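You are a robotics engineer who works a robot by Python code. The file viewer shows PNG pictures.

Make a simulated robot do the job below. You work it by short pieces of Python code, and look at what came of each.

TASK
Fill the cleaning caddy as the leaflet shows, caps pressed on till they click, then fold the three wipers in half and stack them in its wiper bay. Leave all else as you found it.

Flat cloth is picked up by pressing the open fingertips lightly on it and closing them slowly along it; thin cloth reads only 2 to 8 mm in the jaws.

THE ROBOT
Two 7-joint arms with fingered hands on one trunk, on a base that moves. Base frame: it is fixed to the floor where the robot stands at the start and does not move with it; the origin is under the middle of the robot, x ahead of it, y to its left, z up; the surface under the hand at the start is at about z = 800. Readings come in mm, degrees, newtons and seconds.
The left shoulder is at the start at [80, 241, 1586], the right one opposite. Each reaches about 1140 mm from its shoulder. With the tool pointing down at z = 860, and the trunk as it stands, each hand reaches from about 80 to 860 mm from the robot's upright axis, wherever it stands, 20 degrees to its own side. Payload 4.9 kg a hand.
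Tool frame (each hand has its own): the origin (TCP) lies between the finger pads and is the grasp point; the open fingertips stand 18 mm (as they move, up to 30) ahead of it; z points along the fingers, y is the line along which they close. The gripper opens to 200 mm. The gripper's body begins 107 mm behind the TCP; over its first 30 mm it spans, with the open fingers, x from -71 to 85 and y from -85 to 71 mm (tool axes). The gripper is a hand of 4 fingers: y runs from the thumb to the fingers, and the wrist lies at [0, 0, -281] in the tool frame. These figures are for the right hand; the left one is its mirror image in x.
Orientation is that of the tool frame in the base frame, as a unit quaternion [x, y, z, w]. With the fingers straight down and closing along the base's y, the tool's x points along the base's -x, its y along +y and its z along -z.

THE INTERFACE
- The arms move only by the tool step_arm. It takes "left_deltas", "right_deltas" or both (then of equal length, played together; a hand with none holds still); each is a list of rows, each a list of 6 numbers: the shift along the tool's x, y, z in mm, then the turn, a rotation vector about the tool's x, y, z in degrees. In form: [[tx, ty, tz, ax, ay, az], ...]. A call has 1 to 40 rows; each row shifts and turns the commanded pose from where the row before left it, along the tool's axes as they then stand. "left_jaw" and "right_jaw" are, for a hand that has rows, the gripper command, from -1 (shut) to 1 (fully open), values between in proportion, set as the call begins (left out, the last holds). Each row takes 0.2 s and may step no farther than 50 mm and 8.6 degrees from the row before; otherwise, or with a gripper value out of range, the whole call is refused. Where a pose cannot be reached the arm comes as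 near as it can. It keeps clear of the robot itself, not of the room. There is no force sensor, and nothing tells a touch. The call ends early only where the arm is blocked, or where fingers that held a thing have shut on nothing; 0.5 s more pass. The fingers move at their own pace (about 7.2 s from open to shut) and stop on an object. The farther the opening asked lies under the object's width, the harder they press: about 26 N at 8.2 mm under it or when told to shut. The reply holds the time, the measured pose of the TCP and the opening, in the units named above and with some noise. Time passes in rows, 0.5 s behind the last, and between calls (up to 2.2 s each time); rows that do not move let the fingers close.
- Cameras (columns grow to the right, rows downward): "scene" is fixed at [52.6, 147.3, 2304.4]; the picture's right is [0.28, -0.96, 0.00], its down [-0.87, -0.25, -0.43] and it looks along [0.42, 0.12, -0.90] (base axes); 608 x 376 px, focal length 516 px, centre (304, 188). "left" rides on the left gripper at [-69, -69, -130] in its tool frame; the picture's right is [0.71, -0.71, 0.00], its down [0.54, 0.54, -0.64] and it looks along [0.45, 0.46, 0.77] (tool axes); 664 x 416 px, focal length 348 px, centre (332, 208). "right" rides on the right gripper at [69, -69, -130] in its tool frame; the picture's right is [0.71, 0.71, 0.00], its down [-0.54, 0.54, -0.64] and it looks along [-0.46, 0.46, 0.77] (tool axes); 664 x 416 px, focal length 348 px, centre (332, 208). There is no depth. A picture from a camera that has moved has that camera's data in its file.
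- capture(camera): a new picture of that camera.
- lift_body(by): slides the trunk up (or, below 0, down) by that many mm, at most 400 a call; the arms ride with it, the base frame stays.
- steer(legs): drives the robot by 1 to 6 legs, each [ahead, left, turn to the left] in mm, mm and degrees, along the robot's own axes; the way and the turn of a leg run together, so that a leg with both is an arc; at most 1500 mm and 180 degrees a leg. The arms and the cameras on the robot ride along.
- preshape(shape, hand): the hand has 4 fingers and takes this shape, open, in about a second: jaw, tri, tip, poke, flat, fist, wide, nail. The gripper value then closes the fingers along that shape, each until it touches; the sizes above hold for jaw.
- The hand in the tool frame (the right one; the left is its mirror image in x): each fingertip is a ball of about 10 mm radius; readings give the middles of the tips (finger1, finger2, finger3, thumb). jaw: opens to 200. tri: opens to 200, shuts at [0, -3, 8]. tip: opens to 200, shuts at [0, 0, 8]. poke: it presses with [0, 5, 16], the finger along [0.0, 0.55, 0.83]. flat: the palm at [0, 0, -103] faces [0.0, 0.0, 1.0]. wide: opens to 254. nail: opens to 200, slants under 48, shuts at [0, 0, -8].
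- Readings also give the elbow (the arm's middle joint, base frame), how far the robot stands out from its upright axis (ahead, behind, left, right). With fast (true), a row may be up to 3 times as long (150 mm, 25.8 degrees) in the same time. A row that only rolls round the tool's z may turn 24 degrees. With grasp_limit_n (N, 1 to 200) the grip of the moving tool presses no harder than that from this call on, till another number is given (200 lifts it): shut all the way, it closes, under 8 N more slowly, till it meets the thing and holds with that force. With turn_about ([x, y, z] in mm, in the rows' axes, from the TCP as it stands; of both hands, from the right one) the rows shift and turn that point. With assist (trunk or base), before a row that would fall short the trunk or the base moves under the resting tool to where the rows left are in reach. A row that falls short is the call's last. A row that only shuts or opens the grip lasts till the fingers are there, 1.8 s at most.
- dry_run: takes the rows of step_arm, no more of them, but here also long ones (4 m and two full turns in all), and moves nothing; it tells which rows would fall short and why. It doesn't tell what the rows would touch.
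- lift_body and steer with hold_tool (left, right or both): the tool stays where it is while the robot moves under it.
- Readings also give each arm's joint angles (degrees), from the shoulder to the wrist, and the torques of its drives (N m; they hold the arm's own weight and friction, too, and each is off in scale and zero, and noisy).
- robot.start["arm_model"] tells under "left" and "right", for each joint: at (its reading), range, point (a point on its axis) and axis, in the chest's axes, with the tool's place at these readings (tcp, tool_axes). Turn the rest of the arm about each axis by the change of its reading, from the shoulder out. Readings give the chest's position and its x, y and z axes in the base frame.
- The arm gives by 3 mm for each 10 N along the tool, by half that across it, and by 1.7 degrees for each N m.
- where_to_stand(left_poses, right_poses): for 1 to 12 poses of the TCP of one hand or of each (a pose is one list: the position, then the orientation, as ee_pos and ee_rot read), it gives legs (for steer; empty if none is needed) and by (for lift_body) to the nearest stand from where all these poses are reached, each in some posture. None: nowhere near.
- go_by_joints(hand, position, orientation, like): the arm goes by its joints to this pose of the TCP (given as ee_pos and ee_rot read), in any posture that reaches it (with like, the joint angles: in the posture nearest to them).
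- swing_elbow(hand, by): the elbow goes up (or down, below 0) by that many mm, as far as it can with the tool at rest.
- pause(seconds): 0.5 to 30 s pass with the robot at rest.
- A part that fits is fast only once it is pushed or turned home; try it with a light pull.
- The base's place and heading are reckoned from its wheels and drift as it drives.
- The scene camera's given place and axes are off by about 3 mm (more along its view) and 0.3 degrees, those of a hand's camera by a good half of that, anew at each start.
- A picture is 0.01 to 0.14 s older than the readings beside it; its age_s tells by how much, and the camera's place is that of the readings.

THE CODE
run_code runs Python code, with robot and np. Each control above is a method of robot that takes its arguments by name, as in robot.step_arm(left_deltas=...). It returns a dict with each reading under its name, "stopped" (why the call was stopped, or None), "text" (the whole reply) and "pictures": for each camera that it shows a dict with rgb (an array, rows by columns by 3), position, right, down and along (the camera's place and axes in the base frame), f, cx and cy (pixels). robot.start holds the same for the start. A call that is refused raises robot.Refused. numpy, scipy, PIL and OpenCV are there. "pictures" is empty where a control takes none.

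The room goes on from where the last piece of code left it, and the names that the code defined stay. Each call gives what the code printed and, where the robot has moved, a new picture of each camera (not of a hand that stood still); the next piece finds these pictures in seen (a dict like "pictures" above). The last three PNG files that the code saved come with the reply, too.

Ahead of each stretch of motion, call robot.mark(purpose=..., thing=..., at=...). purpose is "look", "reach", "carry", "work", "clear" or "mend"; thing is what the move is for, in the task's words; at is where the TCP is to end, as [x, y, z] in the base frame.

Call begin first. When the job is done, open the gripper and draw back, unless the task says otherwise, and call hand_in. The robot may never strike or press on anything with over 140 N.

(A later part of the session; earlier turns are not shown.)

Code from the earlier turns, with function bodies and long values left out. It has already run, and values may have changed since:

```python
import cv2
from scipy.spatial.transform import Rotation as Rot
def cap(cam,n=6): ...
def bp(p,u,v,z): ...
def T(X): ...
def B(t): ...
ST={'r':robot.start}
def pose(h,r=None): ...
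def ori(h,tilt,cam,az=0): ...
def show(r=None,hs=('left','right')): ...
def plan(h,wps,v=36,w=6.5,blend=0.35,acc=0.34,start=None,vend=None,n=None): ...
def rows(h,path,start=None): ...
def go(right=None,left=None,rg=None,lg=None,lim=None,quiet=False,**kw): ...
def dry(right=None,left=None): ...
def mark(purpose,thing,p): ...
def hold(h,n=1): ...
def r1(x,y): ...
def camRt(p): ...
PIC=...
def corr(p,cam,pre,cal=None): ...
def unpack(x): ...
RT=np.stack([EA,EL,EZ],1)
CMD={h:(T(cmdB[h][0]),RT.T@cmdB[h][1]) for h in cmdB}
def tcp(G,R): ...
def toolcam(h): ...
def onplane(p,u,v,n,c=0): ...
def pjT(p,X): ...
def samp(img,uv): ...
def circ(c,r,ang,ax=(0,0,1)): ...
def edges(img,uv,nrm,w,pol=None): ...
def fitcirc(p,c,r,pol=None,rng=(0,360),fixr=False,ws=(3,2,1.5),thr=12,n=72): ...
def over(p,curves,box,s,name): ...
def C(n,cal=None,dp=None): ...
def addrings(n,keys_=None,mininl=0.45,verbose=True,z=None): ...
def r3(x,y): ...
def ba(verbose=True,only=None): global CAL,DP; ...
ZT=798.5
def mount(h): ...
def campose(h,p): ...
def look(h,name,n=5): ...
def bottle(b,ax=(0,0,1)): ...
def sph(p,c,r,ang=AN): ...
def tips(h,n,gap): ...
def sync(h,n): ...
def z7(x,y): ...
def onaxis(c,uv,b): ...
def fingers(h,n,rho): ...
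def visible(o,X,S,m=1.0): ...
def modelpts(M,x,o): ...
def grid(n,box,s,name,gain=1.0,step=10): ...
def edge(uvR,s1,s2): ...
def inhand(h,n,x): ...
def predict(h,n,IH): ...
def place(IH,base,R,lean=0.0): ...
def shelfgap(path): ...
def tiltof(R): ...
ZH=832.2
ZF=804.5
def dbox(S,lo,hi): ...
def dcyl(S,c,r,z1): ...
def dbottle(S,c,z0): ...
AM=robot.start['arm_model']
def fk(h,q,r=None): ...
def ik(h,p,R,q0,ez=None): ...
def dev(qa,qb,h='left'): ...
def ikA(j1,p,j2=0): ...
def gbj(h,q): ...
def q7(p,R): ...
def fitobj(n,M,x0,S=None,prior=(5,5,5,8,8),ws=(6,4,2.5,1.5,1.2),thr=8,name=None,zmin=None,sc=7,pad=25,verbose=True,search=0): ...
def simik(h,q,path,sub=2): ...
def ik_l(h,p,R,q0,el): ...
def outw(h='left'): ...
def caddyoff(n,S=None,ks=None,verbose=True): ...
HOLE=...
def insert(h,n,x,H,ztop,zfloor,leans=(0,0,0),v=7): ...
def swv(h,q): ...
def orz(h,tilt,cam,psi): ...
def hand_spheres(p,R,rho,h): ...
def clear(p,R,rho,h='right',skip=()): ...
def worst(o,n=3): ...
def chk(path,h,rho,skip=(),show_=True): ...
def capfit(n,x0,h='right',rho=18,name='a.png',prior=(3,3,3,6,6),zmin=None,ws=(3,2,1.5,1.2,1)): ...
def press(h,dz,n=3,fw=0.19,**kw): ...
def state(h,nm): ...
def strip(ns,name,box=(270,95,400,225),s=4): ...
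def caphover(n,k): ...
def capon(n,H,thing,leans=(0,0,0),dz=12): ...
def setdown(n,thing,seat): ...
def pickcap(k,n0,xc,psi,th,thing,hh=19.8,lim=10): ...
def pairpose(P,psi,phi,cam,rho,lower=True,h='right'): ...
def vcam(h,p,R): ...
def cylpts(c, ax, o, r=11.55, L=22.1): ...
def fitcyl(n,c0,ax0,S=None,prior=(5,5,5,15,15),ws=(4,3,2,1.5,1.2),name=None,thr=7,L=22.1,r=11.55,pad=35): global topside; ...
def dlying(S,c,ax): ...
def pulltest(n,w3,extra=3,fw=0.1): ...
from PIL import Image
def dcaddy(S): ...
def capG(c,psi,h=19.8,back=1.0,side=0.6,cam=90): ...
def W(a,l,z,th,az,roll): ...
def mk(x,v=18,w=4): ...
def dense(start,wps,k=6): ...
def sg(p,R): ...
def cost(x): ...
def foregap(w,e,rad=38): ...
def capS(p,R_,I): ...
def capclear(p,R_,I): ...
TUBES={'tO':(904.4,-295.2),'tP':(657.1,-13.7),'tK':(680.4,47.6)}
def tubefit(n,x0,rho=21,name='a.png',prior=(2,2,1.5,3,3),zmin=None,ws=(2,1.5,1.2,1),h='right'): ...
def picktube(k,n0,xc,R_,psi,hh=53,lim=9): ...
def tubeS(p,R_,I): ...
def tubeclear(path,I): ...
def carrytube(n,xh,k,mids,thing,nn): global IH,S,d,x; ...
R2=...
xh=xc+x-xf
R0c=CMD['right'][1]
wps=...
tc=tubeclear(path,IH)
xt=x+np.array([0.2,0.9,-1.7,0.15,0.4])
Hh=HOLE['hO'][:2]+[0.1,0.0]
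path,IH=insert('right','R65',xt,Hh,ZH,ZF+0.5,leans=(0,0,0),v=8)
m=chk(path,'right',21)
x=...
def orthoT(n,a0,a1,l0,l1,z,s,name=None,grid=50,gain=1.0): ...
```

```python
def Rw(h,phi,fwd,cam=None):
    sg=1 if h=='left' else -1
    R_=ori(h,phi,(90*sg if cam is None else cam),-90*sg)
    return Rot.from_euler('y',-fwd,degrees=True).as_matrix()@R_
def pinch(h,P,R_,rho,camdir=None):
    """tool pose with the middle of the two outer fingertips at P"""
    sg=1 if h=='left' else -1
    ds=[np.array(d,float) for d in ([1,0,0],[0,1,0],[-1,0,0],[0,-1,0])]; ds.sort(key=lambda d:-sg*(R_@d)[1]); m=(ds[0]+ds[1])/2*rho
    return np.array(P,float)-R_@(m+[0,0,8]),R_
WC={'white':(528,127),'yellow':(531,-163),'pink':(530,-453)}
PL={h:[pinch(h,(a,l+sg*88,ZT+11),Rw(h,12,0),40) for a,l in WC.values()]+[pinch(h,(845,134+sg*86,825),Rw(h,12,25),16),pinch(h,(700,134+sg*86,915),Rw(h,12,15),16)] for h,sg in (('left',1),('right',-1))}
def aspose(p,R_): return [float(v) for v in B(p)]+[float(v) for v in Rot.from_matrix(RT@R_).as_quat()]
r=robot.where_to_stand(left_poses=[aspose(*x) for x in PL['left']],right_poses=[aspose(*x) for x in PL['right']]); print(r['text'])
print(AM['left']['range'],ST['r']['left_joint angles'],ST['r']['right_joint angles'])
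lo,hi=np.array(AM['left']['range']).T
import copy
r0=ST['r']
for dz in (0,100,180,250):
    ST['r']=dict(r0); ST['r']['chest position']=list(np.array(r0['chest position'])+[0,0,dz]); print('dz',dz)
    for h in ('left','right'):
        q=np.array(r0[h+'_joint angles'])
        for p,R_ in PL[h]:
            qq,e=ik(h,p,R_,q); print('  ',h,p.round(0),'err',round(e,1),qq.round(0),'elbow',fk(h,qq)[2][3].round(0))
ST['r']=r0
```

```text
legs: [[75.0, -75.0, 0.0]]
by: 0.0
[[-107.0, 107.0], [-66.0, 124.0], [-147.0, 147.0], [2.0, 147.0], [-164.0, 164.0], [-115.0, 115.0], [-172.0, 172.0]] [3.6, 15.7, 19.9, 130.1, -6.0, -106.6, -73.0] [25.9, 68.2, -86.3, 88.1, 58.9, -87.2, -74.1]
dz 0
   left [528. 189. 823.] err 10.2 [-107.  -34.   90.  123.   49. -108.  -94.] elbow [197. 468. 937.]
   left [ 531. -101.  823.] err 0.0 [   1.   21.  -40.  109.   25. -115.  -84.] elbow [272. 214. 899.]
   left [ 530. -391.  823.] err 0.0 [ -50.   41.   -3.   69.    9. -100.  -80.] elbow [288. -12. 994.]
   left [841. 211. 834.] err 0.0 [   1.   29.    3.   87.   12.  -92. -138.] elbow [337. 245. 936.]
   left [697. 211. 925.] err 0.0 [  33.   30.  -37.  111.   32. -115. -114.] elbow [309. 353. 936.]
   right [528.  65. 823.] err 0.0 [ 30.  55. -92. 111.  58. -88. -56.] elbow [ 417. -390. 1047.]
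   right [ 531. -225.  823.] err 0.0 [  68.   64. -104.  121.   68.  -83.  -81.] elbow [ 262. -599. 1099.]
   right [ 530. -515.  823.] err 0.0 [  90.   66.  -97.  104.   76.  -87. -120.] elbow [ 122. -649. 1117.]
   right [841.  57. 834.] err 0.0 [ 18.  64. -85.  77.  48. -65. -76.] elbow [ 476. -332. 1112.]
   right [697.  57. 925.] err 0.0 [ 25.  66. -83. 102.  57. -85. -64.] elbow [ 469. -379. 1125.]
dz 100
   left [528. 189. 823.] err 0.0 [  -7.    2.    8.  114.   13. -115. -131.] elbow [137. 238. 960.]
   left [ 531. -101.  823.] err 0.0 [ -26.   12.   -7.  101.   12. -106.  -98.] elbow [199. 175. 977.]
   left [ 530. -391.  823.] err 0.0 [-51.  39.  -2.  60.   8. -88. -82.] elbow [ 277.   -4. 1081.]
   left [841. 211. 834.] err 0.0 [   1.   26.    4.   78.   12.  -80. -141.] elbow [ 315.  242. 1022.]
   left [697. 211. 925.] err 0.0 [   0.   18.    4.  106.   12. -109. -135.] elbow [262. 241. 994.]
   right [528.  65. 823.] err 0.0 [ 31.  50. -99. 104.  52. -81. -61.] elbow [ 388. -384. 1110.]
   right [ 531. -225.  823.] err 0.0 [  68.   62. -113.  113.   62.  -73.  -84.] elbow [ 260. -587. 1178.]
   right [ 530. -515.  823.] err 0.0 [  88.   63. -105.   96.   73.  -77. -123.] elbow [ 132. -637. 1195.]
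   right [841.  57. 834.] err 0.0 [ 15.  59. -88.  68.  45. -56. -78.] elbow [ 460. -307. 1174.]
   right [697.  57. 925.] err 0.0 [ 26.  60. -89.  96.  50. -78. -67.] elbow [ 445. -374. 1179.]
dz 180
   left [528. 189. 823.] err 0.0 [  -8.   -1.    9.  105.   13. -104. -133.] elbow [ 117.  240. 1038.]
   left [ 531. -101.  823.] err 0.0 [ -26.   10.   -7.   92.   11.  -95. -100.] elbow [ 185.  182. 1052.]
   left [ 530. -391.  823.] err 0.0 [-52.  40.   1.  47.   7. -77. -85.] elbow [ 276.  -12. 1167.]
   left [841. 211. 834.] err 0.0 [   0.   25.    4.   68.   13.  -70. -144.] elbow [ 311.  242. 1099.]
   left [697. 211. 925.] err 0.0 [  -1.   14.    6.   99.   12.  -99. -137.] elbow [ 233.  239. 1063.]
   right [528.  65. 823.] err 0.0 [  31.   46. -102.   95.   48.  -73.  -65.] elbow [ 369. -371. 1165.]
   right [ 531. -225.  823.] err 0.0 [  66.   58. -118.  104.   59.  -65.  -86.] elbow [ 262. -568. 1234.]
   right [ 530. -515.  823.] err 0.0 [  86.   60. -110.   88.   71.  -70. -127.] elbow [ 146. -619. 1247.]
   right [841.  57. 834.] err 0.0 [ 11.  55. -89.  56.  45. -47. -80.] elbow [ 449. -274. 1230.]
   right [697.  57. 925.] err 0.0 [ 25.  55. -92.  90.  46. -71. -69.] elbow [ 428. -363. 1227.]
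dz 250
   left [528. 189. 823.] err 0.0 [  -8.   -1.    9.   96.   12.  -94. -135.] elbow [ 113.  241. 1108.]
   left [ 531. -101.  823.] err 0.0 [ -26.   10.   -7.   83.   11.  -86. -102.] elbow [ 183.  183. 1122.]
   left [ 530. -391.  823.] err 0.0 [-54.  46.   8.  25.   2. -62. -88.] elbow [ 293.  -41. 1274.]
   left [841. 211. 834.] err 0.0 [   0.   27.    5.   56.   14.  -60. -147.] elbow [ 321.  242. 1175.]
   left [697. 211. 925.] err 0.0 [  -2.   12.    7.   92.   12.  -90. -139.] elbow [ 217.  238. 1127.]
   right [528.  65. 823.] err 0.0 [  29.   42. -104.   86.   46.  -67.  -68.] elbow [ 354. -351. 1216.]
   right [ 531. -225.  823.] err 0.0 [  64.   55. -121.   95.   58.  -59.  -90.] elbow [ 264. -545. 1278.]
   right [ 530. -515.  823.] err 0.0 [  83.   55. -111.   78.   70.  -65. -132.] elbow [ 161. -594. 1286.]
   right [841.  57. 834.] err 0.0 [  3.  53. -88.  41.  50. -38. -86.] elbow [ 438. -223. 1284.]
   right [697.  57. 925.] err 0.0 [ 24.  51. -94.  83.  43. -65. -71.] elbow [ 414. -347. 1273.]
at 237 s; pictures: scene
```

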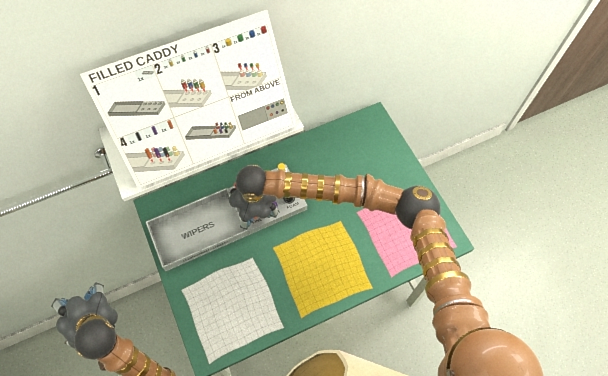

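```python
def wts(L,R,sh=(0,0,0)):
    a={}
    if L: a['left_poses']=[aspose(p-np.array(sh),R_) for p,R_ in L]
    if R: a['right_poses']=[aspose(p-np.array(sh),R_) for p,R_ in R]
    return robot.where_to_stand(**a)['text'].replace('\n',' ')
for h in ('left','right'):
    for x in PL[h]: print(h,x[0].round(0),wts([x] if h=='left' else None,[x] if h=='right' else None))
for dz in (0,100,200):
    for dl in (0,-75,-150,-200):
        print(dz,dl,wts(PL['left'],PL['right'],(0,dl,dz)))
```

```text
left [528. 189. 823.] legs: [] by: 0.0
left [ 531. -101.  823.] legs: [] by: 0.0
left [ 530. -391.  823.] legs: [[75.0, -75.0, 0.0]] by: 0.0
left [841. 211. 834.] legs: [] by: 0.0
left [697. 211. 925.] legs: [] by: 0.0
right [528.  65. 823.] legs: [] by: 0.0
right [ 531. -225.  823.] legs: [] by: 0.0
right [ 530. -515.  823.] legs: [] by: 0.0
right [841.  57. 834.] legs: [[75.0, 0.0, 0.0]] by: 0.0
right [697.  57. 925.] legs: [] by: 0.0
0 0 legs: [[75.0, -75.0, 0.0]] by: 0.0
0 -75 legs: [[75.0, 0.0, 0.0]] by: 0.0
0 -150 legs: [[75.0, 75.0, 0.0]] by: 0.0
0 -200 legs: [[75.0, 75.0, 0.0]] by: -100.0
100 0 legs: [[75.0, -75.0, 0.0]] by: -100.0
100 -75 legs: [[75.0, 0.0, 0.0]] by: -100.0
100 -150 legs: [[75.0, 75.0, 0.0]] by: -100.0
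100 -200 legs: [[75.0, 75.0, 0.0]] by: -200.0
200 0 legs: [[75.0, -75.0, 0.0]] by: -200.0
200 -75 legs: [[75.0, 0.0, 0.0]] by: -200.0
200 -150 legs: [[75.0, 75.0, 0.0]] by: -200.0
200 -200 legs: [[75.0, 75.0, 0.0]] by: -300.0
at 237 s; pictures: scene
```

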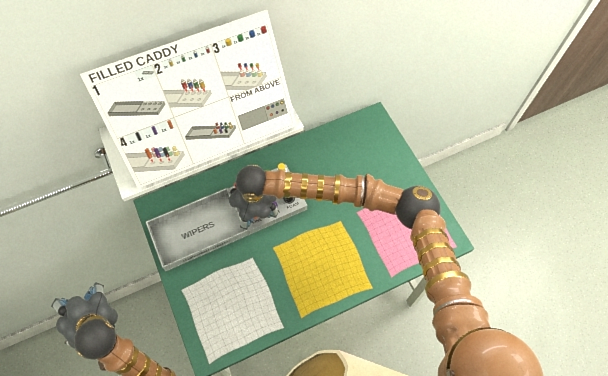

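```python
def seq(names,sh=(0,0,0),half=88,phi=12):
    out={}
    for h,sg in (('left',1),('right',-1)):
        P=[]
        for nm in names:
            a,l=WC[nm]
            P+=[pinch(h,(a,l+sg*half,ZT+90),Rw(h,phi,0),40),pinch(h,(a,l+sg*half,ZT+11),Rw(h,phi,0),40),pinch(h,(a+20,l+sg*half,935),Rw(h,phi,5),16),pinch(h,(660,134+sg*86,925),Rw(h,phi,12),16),pinch(h,(845,134+sg*86,825),Rw(h,phi,25),16),pinch(h,(800,134+sg*86,900),Rw(h,phi,25),16)]
        out[h]=[(p-np.array(sh),R_) for p,R_ in P]
    return out
sync('right','R66e'); print(CMD['left'][0],pose('left')[0])
for dz in (0,120,180,240):
    s=seq(['white','yellow','pink'],(0,0,dz)); print('--- dz',dz)
    try:
        r=robot.dry_run(left_deltas=rows('left',s['left']),right_deltas=rows('right',s['right'])); print(r['text'][:900])
    except Exception as e: print(e)
```

```text
[640. 470. 975.] [639.45169074 468.12035334 974.3       ]
--- dz 0
every row is in reach
left fingertips at the last pose, as now bent (base frame): [[454.0, 676.0, 887.0], [478.0, 641.0, 896.0], [508.0, 667.0, 914.0], [484.0, 702.0, 906.0]]
right fingertips at the last pose, as now bent (base frame): [[577.0, 533.0, 891.0], [549.0, 559.0, 898.0], [577.0, 582.0, 914.0], [603.0, 555.0, 907.0]]
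--- dz 120
every row is in reach
left fingertips at the last pose, as now bent (base frame): [[454.0, 676.0, 767.0], [478.0, 641.0, 776.0], [508.0, 666.0, 794.0], [484.0, 702.0, 786.0]]
right fingertips at the last pose, as now bent (base frame): [[577.0, 533.0, 771.0], [549.0, 559.0, 778.0], [577.0, 582.0, 794.0], [603.0, 555.0, 787.0]]
--- dz 180
every row is in reach
left fingertips at the last pose, as now bent (base frame): [[453.0, 676.0, 707.0], [478.0, 641.0, 716.0], [508.0, 666.0, 734.0], [484.0, 702.0, 726.0]]
right fingertips at the last pose, as now bent (base frame): [[576.0, 533.0, 711.0], [549.0, 559.0, 718.0], [577.0, 581.0, 734.0], [603.0, 555.0, 727.0]]
--- dz 240
row 18 goes too far
at 237 s; pictures: scene
```

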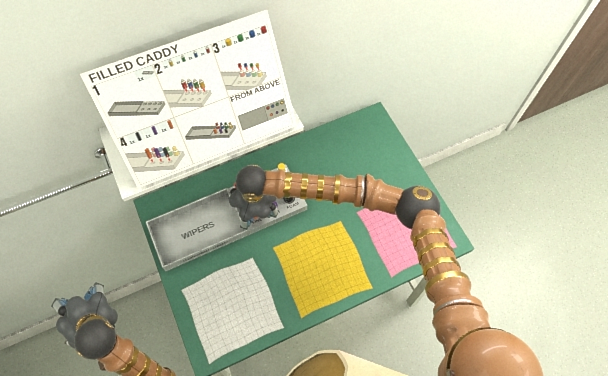

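```python
strip(['R38c','R39','R40'],'a.png',box=(252,100,412,240),s=4)
print(robot.start['text'][:3000])
```

```text
clock: 0.0
left_ee_pos: [337.8, 481.2, 995.6]
left_ee_rot: [0.0, 1.0, -0.001, 0.0]
left_finger_gap: 199.9
left_shape: jaw
left_fingertips: [[-110.0, -0.1, 8.5], [0.3, 109.6, 7.4], [110.1, -0.4, 7.8], [-0.7, -110.0, 8.2]]
left_joint angles: [-51.5, -44.9, 60.4, 126.0, 38.2, -97.6, 96.3]
left_joint torques: [1.0, -13.24, 10.22, 10.83, -0.1, 0.21, 0.34]
left_elbow: [-79.0, 499.0, 1255.0]
right_ee_pos: [578.2, 102.4, 1061.2]
right_ee_rot: [0.0, 1.0, -0.001, -0.001]
right_finger_gap: 199.9
right_shape: jaw
right_fingertips: [[109.3, 0.5, 8.5], [0.1, 108.4, 8.5], [-108.4, -0.2, 8.3], [0.6, -109.5, 7.8]]
right_joint angles: [14.2, 50.9, -82.2, 93.9, 51.0, -98.5, -16.0]
right_joint torques: [0.51, 25.52, 13.12, 7.29, 0.34, -0.74, -0.1]
right_elbow: [430.0, -287.0, 1308.0]
trunk travel left (down, up): [-604.0, 236.0]
robot x, y, heading: [-0.7, 0.5, 0.1]
stands out: [700.0, 300.0, 600.0, 360.0]
chest position: [4.4, 2.9, 1586.0]
chest axes: [[1.0, -0.0002, -0.0028], [0.0001, 1.0, -0.0018], [0.0028, 0.0018, 1.0]]
at 237 s; pictures: a.png
```

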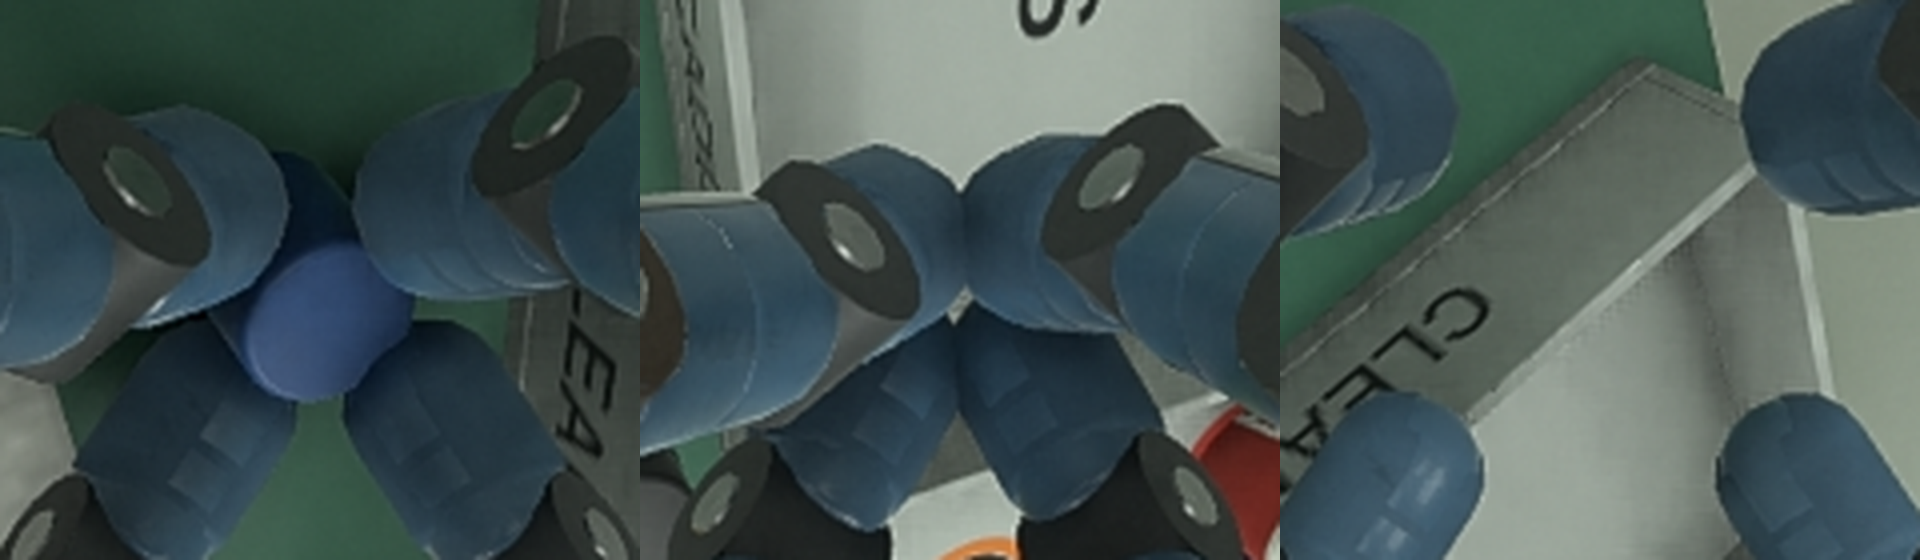

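```python
p0,R0c=CMD['right']; G0=p0+8*R0c[:,2]
wps=[(tcp(G0+[0,0,20],R0c),R0c,14),W(G0[0]-6,G0[1]+2,899,11,0,0)+(20,),(tcp([690,-10,912],Rw('right',5,9)),Rw('right',5,9),30)]
path=plan('right',wps,v=34,w=5); m=chk(path,'right',27)
mark('clear','orange tube',path[-1][0]); go(right=path,rg=38)
a,l=WC['white']; mark('reach','white wiper',pinch('right',(a,l-88,ZT+11),Rw('right',12,0),40)[0])
r=robot.lift_body(by=165,hold_tool='both'); ST['r']=r; show(r)
look('right','R67'); look('left','L67')
PIC['S67']=(cap('scene',8),'scene',True)
```

```text
7 rows; least clearances [('tO', 1.6, 0), ('caddy', 16.2, 0), ('tP', 16.5, 0), ('hB', 23.3, 0), ('hR', 27.5, 0), ('shelf', 30.0, 1)]
clock 238.8 stopped None chest z 1305.5
right: p [688.2 -12.  920.8] zax [ 0.155  0.085 -0.984] gap 37.4 wrist [ 645.  -36. 1197.] elbow [ 463. -407. 1142.] q [28.7, 67.9, -83.8, 102.0, 62.5, -92.3, -66.2] | err [-0.5 -1.3  0.9] rot [-0.1  0.   0. ]
clock 241.7 stopped None chest z 1468.0
left: p [639.  468.  973.2] zax [ 0.554  0.262 -0.79 ] gap 43.0 wrist [ 483.  394. 1195.] elbow [ 129.  256. 1022.] q [0.2, 1.2, 21.6, 119.6, -2.7, -82.7, -67.1] | err [-1.  -2.  -1.8] rot [0.  0.2 0.1]
right: p [688.7 -12.2 920.2] zax [ 0.153  0.085 -0.984] gap 37.4 wrist [ 646.  -36. 1197.] elbow [ 431. -393. 1235.] q [29.1, 59.0, -93.8, 92.3, 52.6, -79.7, -70.2] | err [-0.1 -1.5  0.3] rot [-0.1  0.1  0. ]
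R67 cam-derived err [ 0.   0.1 -0.7] [-0.12  0.07  0.09]
L67 cam-derived err [-1.9 -1.2 -0.5] [0.04 0.18 0.17]
at 242 s; pictures: scene, right
```

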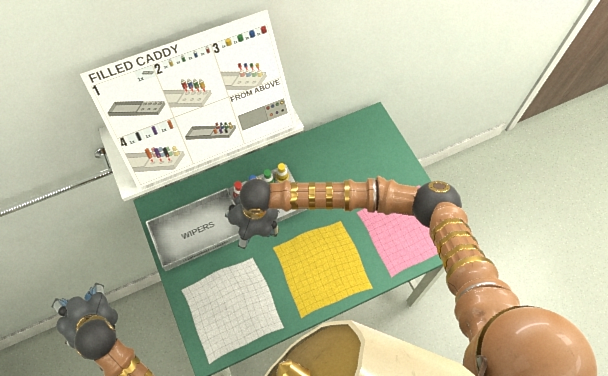

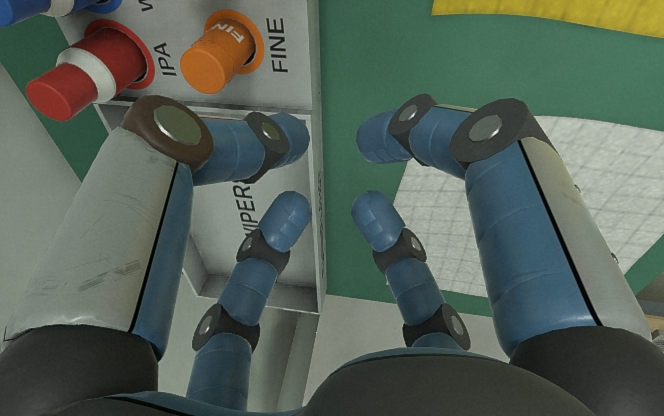

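```python
def outline(n,a0,a1,l0,l1,z=ZT+1.5,s=2):
    im=orthoT(n,a0,a1,l0,l1,z,s,grid=0).astype(float); f=im[...,0]-0.0*im[...,1]
    m=(f>0.5*(np.percentile(f,5)+np.percentile(f,70))).astype(np.uint8)
    k,lab,st,_=cv2.connectedComponentsWithStats(m); i=1+np.argmax(st[1:,4]); m=(lab==i)
    return m,(lambda r:a1-r/s),(lambda c:l1-c/s)
for nm,(a,l) in list(WC.items())[:2]:
    m,fa,fl=outline('S67',a-135,a+135,l-138,l+138)
    print(nm)
    for dl in (-100,-88,-44,0,44,88,100):
        c_=int((138-dl)*2); rr=np.where(m[:,c_])[0]; print('  l',l+dl,'far',fa(rr[0]-.5),'near',fa(rr[-1]+.5),'mid',(fa(rr[0])+fa(rr[-1]))/2)
    for da in (-100,0,100):
        r_=int((135-da)*2); cc=np.where(m[r_])[0]; print('  a',a+da,'left',fl(cc[0]-.5),'right',fl(cc[-1]+.5),'mid',(fl(cc[0])+fl(cc[-1]))/2)
sync('right','R67'); sync('left','L67')
HS=(('left',1),('right',-1))
a,l=WC['white']; PHI=12
tg={h:pinch(h,(a,l+sg*90,ZT+42),Rw(h,PHI,0),40) for h,sg in HS}
pl=plan('left',[tg['left']],v=34,w=7.5); pr=plan('right',[tg['right']],n=len(pl)); print(len(pl))
for h,P in (('left',pl),('right',pr)):
    sim=simik(h,ST['r'][h+'_joint angles'],P)
    for (p,R_),(q,e) in list(zip(P,sim))[::3]+[(P[-1],sim[-1])]: print(h,p.round(0),'elbow',e.round(0),q.round(0))
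_=dry(right=pr,left=pl)
```

```text
white
  l 27 far 643.25 near 412.75 mid 528.0
  l 39 far 643.25 near 414.75 mid 529.0
  l 83 far 645.75 near 416.25 mid 531.0
  l 127 far 649.25 near 414.75 mid 532.0
  l 171 far 645.25 near 415.75 mid 530.5
  l 215 far 640.75 near 413.25 mid 527.0
  l 227 far 640.75 near 411.75 mid 526.25
  a 428 left 241.25 right 13.25 mid 127.25
  a 528 left 241.25 right 7.25 mid 124.25
  a 628 left 241.75 right 13.75 mid 127.75
yellow
  l -263 far 638.75 near 407.25 mid 523.0
  l -251 far 639.25 near 409.75 mid 524.5
  l -207 far 645.25 near 414.75 mid 530.0
  l -163 far 649.75 near 415.25 mid 532.5
  l -119 far 646.75 near 418.25 mid 532.5
  l -75 far 645.25 near 419.25 mid 532.25
  l -63 far 646.25 near 418.25 mid 532.25
  a 431 left -43.75 right -272.75 mid -158.25
  a 531 left -48.75 right -284.25 mid -166.5
  a 631 left -54.25 right -281.25 mid -167.75
15
left [636. 463. 972.] elbow [ 128.  254. 1022.] [  0.   1.  22. 120.  -2. -84. -69.]
left [613. 407. 948.] elbow [ 108.  253. 1020.] [ -1.  -2.  21. 121.   6. -88. -84.]
left [587. 341. 919.] elbow [ 100.  252. 1020.] [  -2.   -3.   19.  121.   12.  -95. -101.]
left [561. 275. 891.] elbow [ 105.  249. 1020.] [  -6.   -2.   17.  118.   14. -103. -115.]
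left [536. 210. 863.] elbow [ 119.  242. 1021.] [ -10.   -1.   14.  113.   13. -109. -128.]
left [528. 191. 854.] elbow [ 125.  239. 1021.] [ -11.    0.   12.  111.   13. -111. -132.]
right [685.  -9. 918.] elbow [ 433. -393. 1233.] [ 29.  59. -94.  92.  53. -80. -70.]
right [653.   6. 905.] elbow [ 422. -393. 1218.] [ 30.  57. -95.  95.  52. -80. -68.]
right [615.  23. 889.] elbow [ 410. -392. 1201.] [ 30.  54. -97.  97.  52. -80. -66.]
right [577.  41. 874.] elbow [ 396. -389. 1184.] [ 31.  51. -98.  99.  51. -79. -64.]
right [539.  58. 859.] elbow [ 382. -385. 1167.] [  32.   49. -100.  101.   51.  -78.  -63.]
right [528.  63. 854.] elbow [ 378. -384. 1162.] [  32.   48. -101.  101.   50.  -78.  -62.]
every row is in reach
left fingertips at the last pose, as now bent (base frame): [[255.0, 487.0, 841.0], [282.0, 454.0, 851.0], [315.0, 482.0, 850.0], [289.0, 515.0, 841.0]]
right fingertips at the last pose, as now bent (base frame): [[362.0, 359.0, 844.0], [336.0, 390.0, 852.0], [368.0, 416.0, 852.0], [392.0, 385.0, 844.0]]
at 242 s; pictures: scene
```

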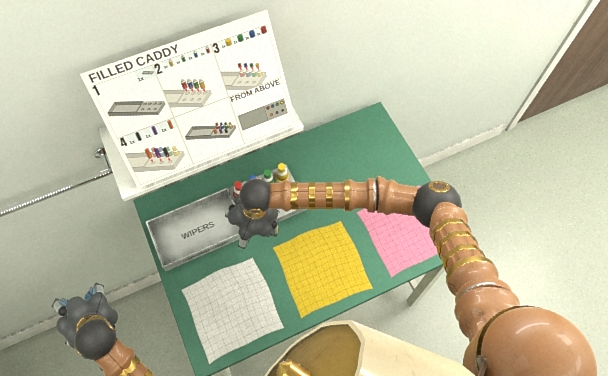

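```python
PA={'left':np.array([527.2,127+90.]),'right':np.array([528.8,127-90.])}
tg={h:pinch(h,(*PA[h],ZT+40),Rw(h,PHI,0),40) for h,sg in HS}
pl=plan('left',[tg['left']],v=34,w=7.5); pr=plan('right',[tg['right']],n=len(pl))
go(right=pr,left=pl,rg=60,lg=60,lim=200)
look('right','R68'); look('left','L68'); print(ST['r']['left_fingertips'],ST['r']['right_fingertips'])
A=orthoT('R68',390,670,-20,270,ZT+1.5,2.5,grid=50); Bm=orthoT('L68',390,670,-20,270,ZT+1.5,2.5,grid=50); Image.fromarray(np.hstack([Bm,A])).save('a.png')
```

```text
clock 245.7 stopped None chest z 1470.0
right: p [529.   61.8 854.1] zax [-0.003  0.205 -0.979] gap 58.9 wrist [ 530.    4. 1129.] elbow [ 375. -381. 1163.] q [32.1, 47.5, -100.7, 100.8, 50.0, -78.2, -62.3] | err [ 0.2 -1.2  1.9] rot [-0.2  0.2 -0.3]
left: p [528.7 190.2 852.1] zax [-0.003 -0.207 -0.978] gap 60.7 wrist [ 530.  248. 1127.] elbow [ 125.  241. 1023.] q [-10.1, 0.3, 11.4, 110.2, 12.7, -110.2, -131.7] | err [ 1.5 -0.8 -0.1] rot [0.1 0.2 0. ]
R68 cam-derived err [0.2 0.2 0.9] [-0.1   0.21 -0.22]
L68 cam-derived err [ 0.8 -0.4  1. ] [0.02 0.16 0.03]
[[-39.9, 0.1, 7.8], [-0.2, 39.8, 8.0], [39.2, -0.2, 8.1], [-0.4, -39.8, 7.4]] [[39.4, 0.7, 8.2], [0.3, 40.1, 8.1], [-38.3, -0.9, 7.8], [-0.2, -39.8, 7.9]]
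at 246 s; pictures: scene, right, left, a.png
```

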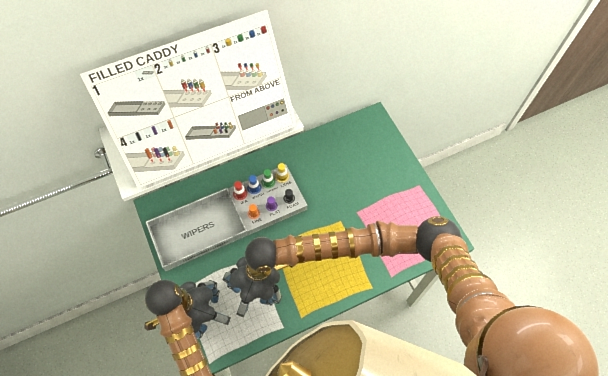

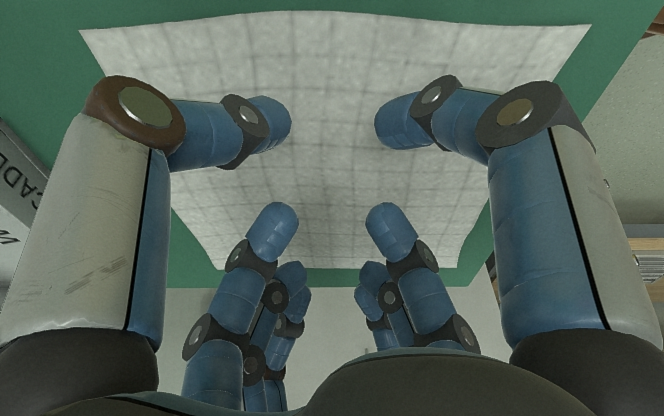

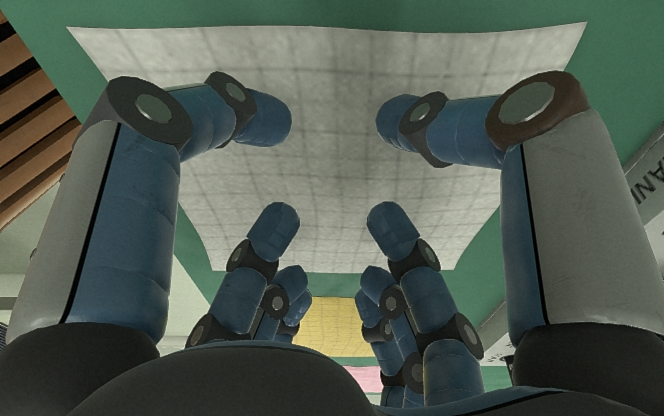

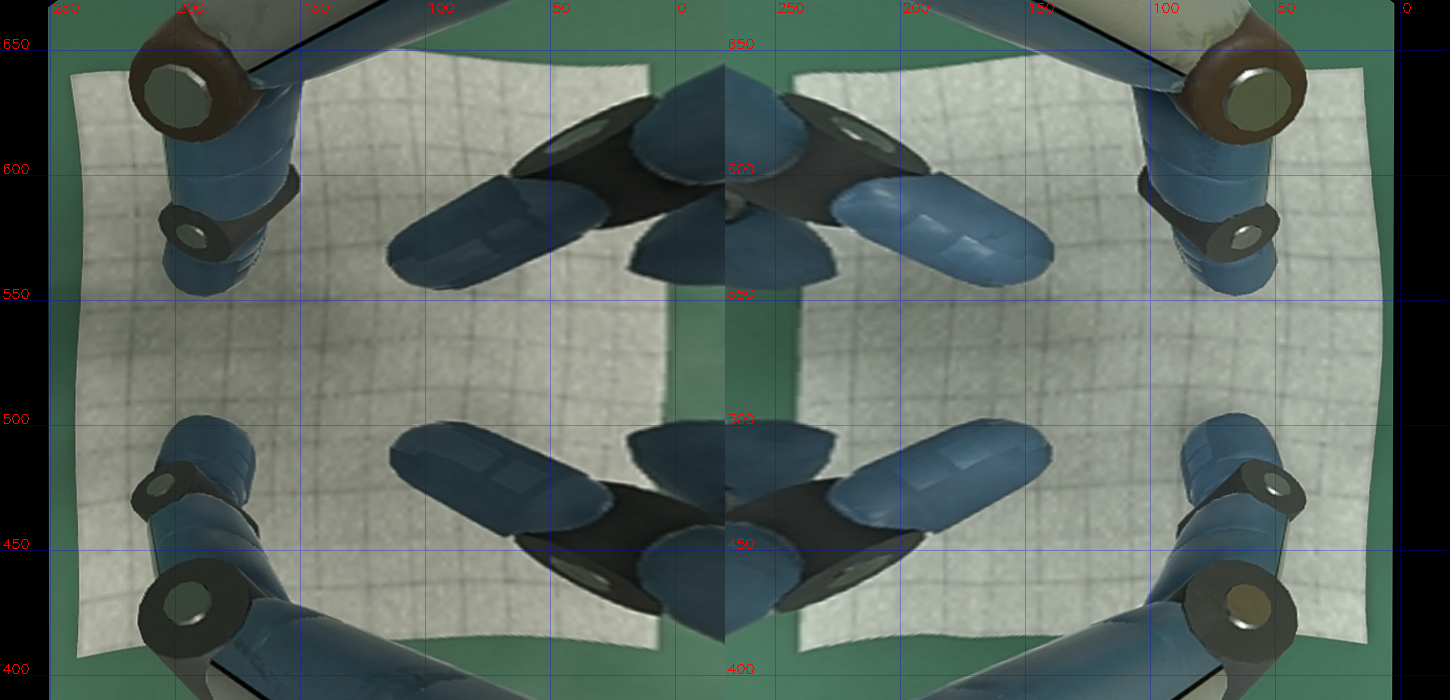

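```python
sync('right','R68'); sync('left','L68')
PA={'left':np.array([525.8,127+89.]),'right':np.array([529.,127-89.])}; PZ={'left':ZT+12.0,'right':ZT+11.0}
P={h:plan(h,[(*pinch(h,(*PA[h],PZ[h]),Rw(h,PHI,0),40),8)],n=6) for h,sg in HS}
go(right=P['right'],left=P['left'],quiet=True)
def both(n):
    o={}
    for h in ('left','right'): o[h]=state(h,h[0].upper()+n); print('    tips',ST['r'][h+'_fingertips'])
    return o
both('69');
```

```text
L69 tcp [526.2 190.6 826.1] give [0.4 0.6 1.9] rot [ 0.2 -0.   0. ] gap 61.1 tq [0.99, 11.36, 1.81, 11.39] stop None
    tips [[-39.9, 0.1, 7.8], [-0.2, 39.8, 8.0], [39.2, -0.2, 8.1], [0.0, -38.5, 7.2]]
R69 tcp [529.3  64.1 824. ] give [0.3 0.1 0.8] rot [ 0.1 -0.5  0.3] gap 59.9 tq [0.33, 19.23, 10.65, 6.98] stop None
    tips [[39.4, 0.7, 8.2], [0.3, 40.1, 8.1], [-38.3, -0.9, 7.8], [-0.2, -37.1, 8.1]]
at 247 s; pictures: scene, right, left
```

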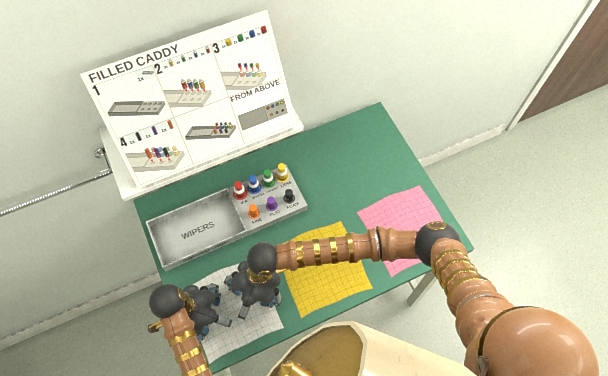

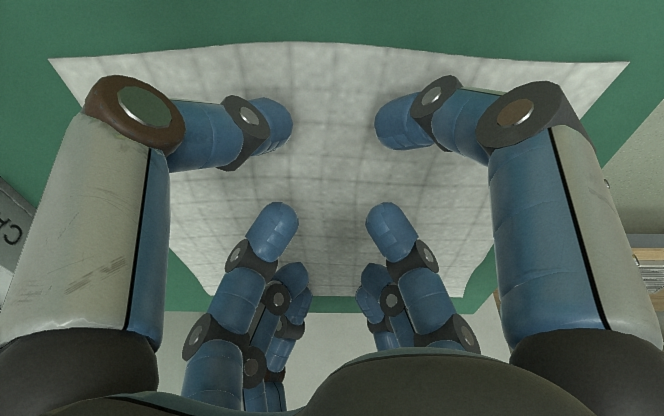

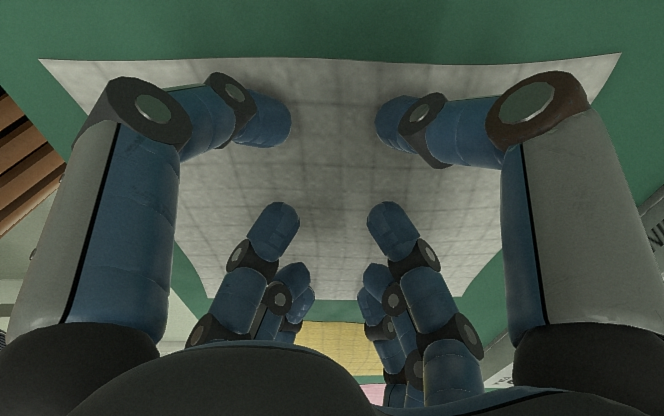

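```python
def closepath(h,Pxyz,R_,rho0=39.5,rho1=15.5,n=10,pace=2.78):
    return [pinch(h,Pxyz,R_,max(rho1,rho0-pace*(i+1))) for i in range(n)]
PZ={'left':ZT+11.0,'right':ZT+9.3}
mark('work','white wiper',pinch('right',(*PA['right'],PZ['right']),Rw('right',PHI,0),15.5)[0])
P={h:closepath(h,(*PA[h],PZ[h]),Rw(h,PHI,0)) for h,sg in HS}
go(right=P['right'],left=P['left'],rg=0,lg=0,lim=15,quiet=True)
both('70');
```

```text
L70 tcp [527.4 208.8 825.2] give [1.6 1.8 5.6] rot [ 0.2 -0.5  0. ] gap 0.0 tq [-0.16, 6.4, 0.72, 7.81] stop None
    tips [[-12.0, 1.5, 11.0], [0.4, 12.0, 10.2], [10.8, -0.7, 10.6], [0.9, -13.4, 9.0]]
R70 tcp [530.3  46.4 824.9] give [ 1.3 -0.7  7. ] rot [ 0.  -0.6  0.2] gap 0.0 tq [-1.3, 15.54, 8.28, 6.57] stop None
    tips [[13.7, 0.1, 8.4], [-0.4, 10.9, 13.6], [-12.0, 0.0, 12.4], [-0.1, -11.3, 10.3]]
at 250 s; pictures: scene, right, left
```

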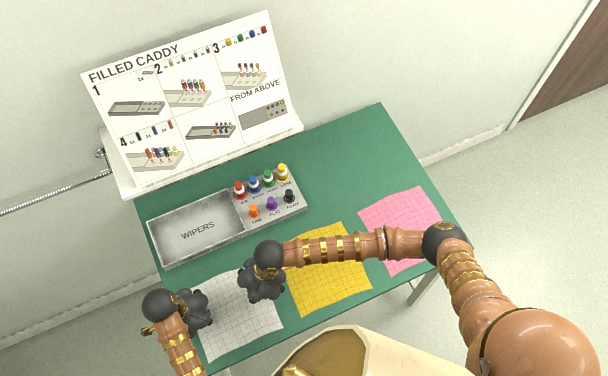

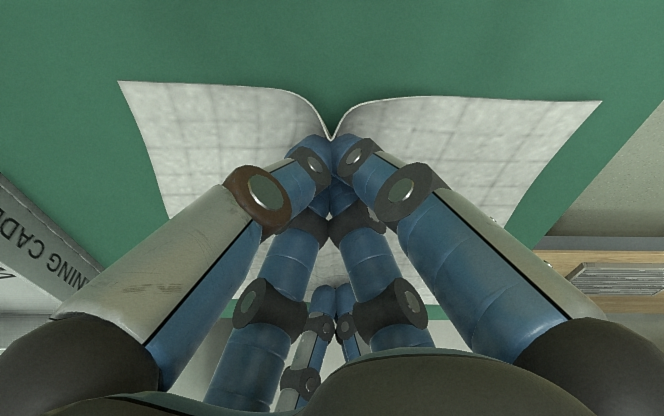

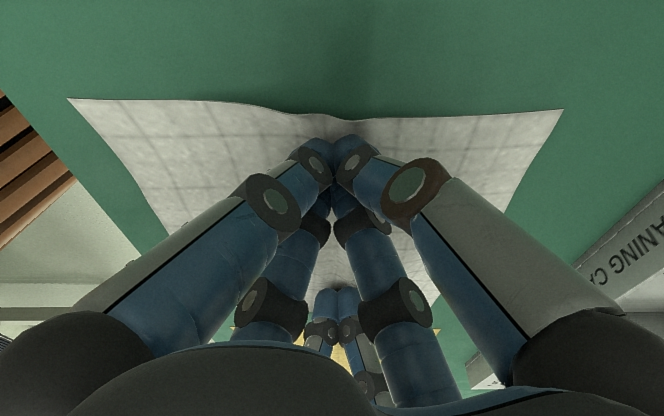

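```python
def corner(n,uv,z=ZT+2): 
    return T(bp(C(n),uv[0],uv[1],z)).round(1)
print('L69',corner('L69',(39,59),ZT+4),corner('L69',(622,53),ZT+4)); print('L70',corner('L70',(68,98),ZT+4),corner('L70',(563,110),ZT+4))
print('R69',corner('R69',(49,59)),corner('R69',(629,62))); print('R70',corner('R70',(118,81)),corner('R70',(602,101)))
def zoom(n,box,s,name=None,gain=1.0):
    im=np.clip(C(n)['rgb'][box[1]:box[3],box[0]:box[2]].astype(float)*gain,0,255).astype(np.uint8); im=np.array(Image.fromarray(im).resize(((box[2]-box[0])*s,(box[3]-box[1])*s),Image.LANCZOS))
    if name: Image.fromarray(im).save(name)
    return im
Image.fromarray(np.hstack([zoom('L70',(252,80,412,330),4,gain=1.8),zoom('R70',(252,80,412,330),4,gain=1.4)])).save('a.png')
PIC['S70']=(cap('scene',8),'scene',True); zoom('S70',(130,230,310,376),6,'b.png');
```

```text
L69 [409.4 240.7 802.5] [638.2 243.2 802.5]
L70 [413.4 242.5 802.5] [630.4 235.  802.5]
R69 [641.9  15.  800.5] [413.4  13.4 800.5]
R70 [620.9   7.2 800.5] [413.4  14.2 800.5]
at 250 s; pictures: a.png, b.png
```

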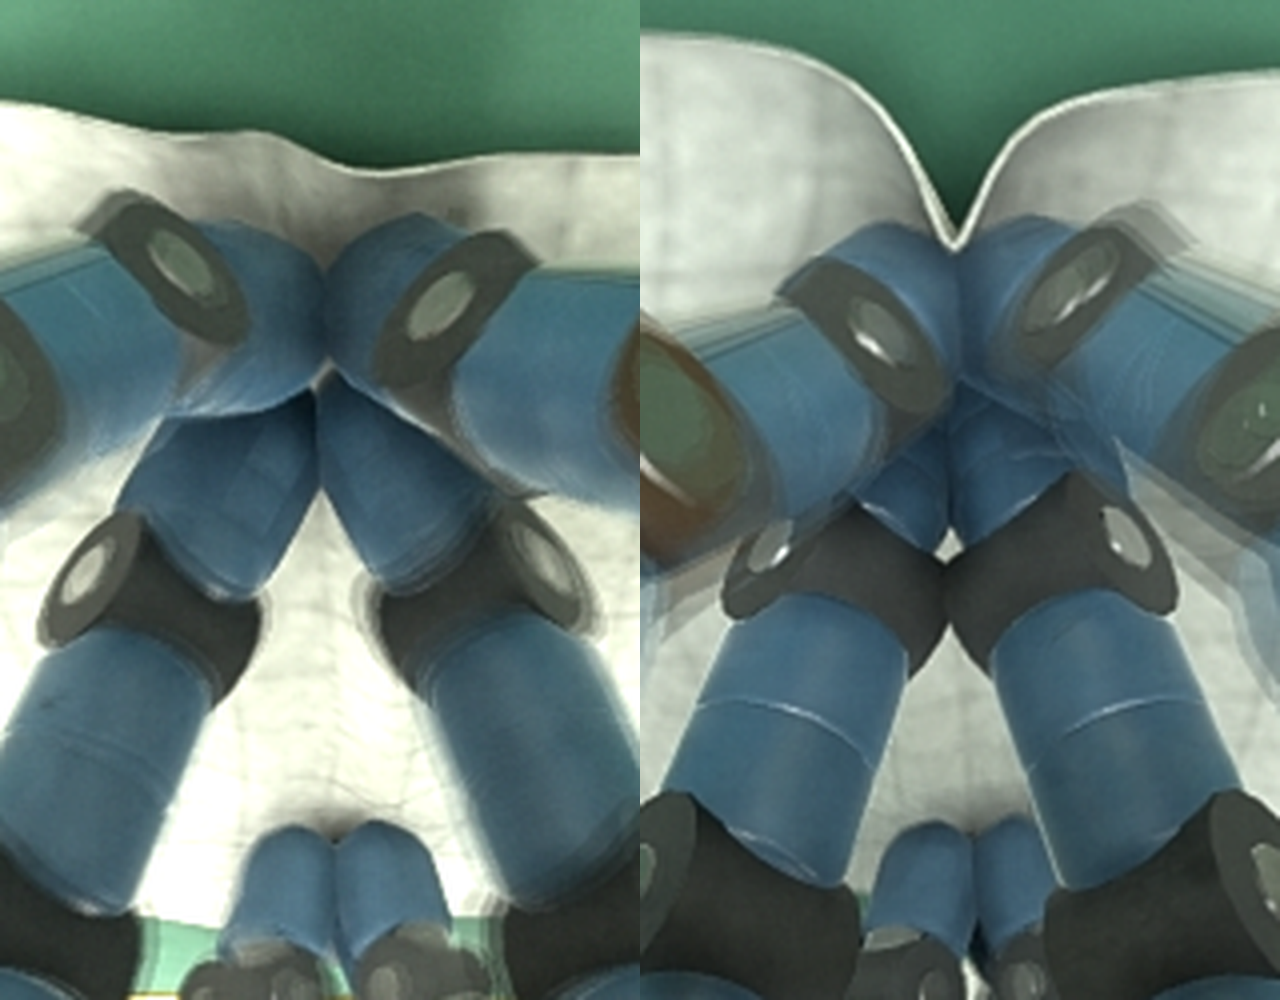

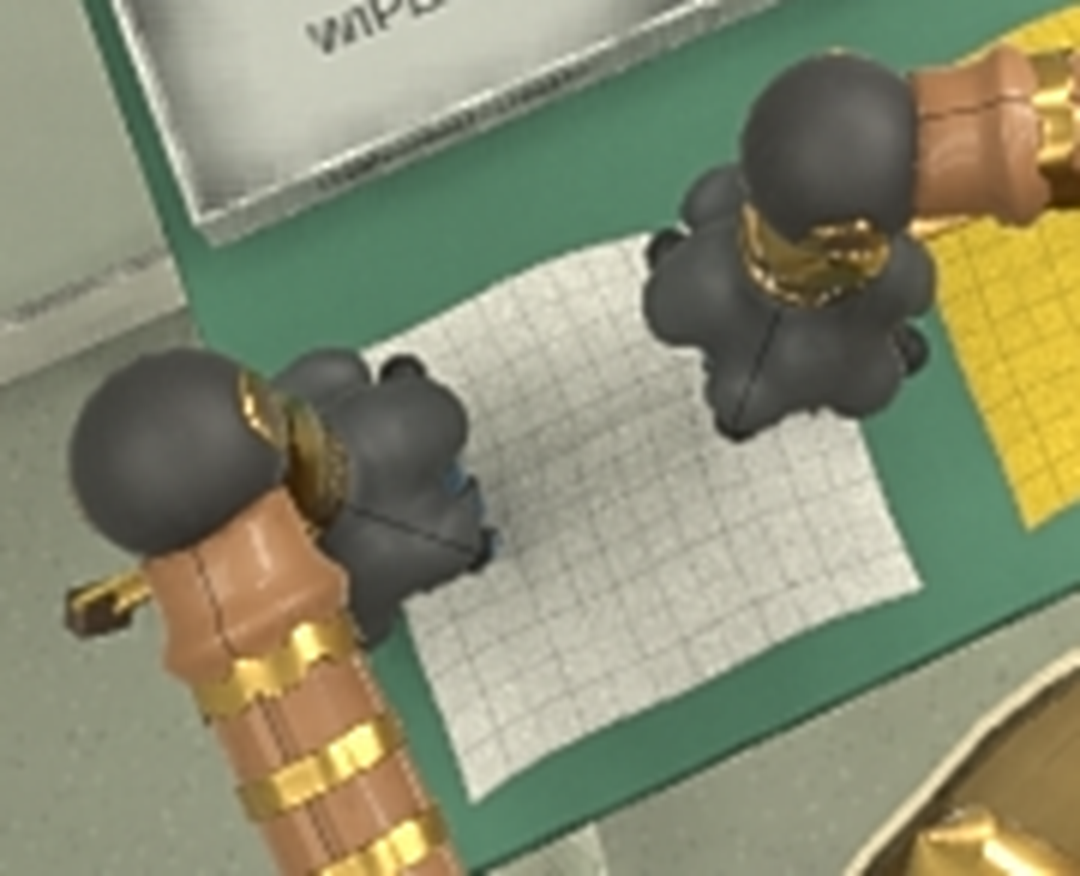

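```python
rs=[robot.capture(camera='right') for i in range(3)]
print(rs[0]['text'][:1500])
ims=[np.array(Image.fromarray(r['pictures']['right']['rgb'][80:330,252:412]).resize((480,750),Image.LANCZOS)) for r in rs]
Image.fromarray(np.hstack(ims)).save('a.png')
rl=[robot.capture(camera='left') for i in range(3)]
ims=[np.array(Image.fromarray(np.clip(r['pictures']['left']['rgb'][80:330,252:412]*1.5,0,255).astype(np.uint8)).resize((480,750),Image.LANCZOS)) for r in rl]
Image.fromarray(np.hstack(ims)).save('b.png')
for r in rs+rl: print(r.get('clock'),r.get('right_fingertips'),r.get('left_fingertips'))
```

```text
taken
None None None
None None None
None None None
None None None
None None None
None None None
at 250 s; pictures: a.png, b.png
```

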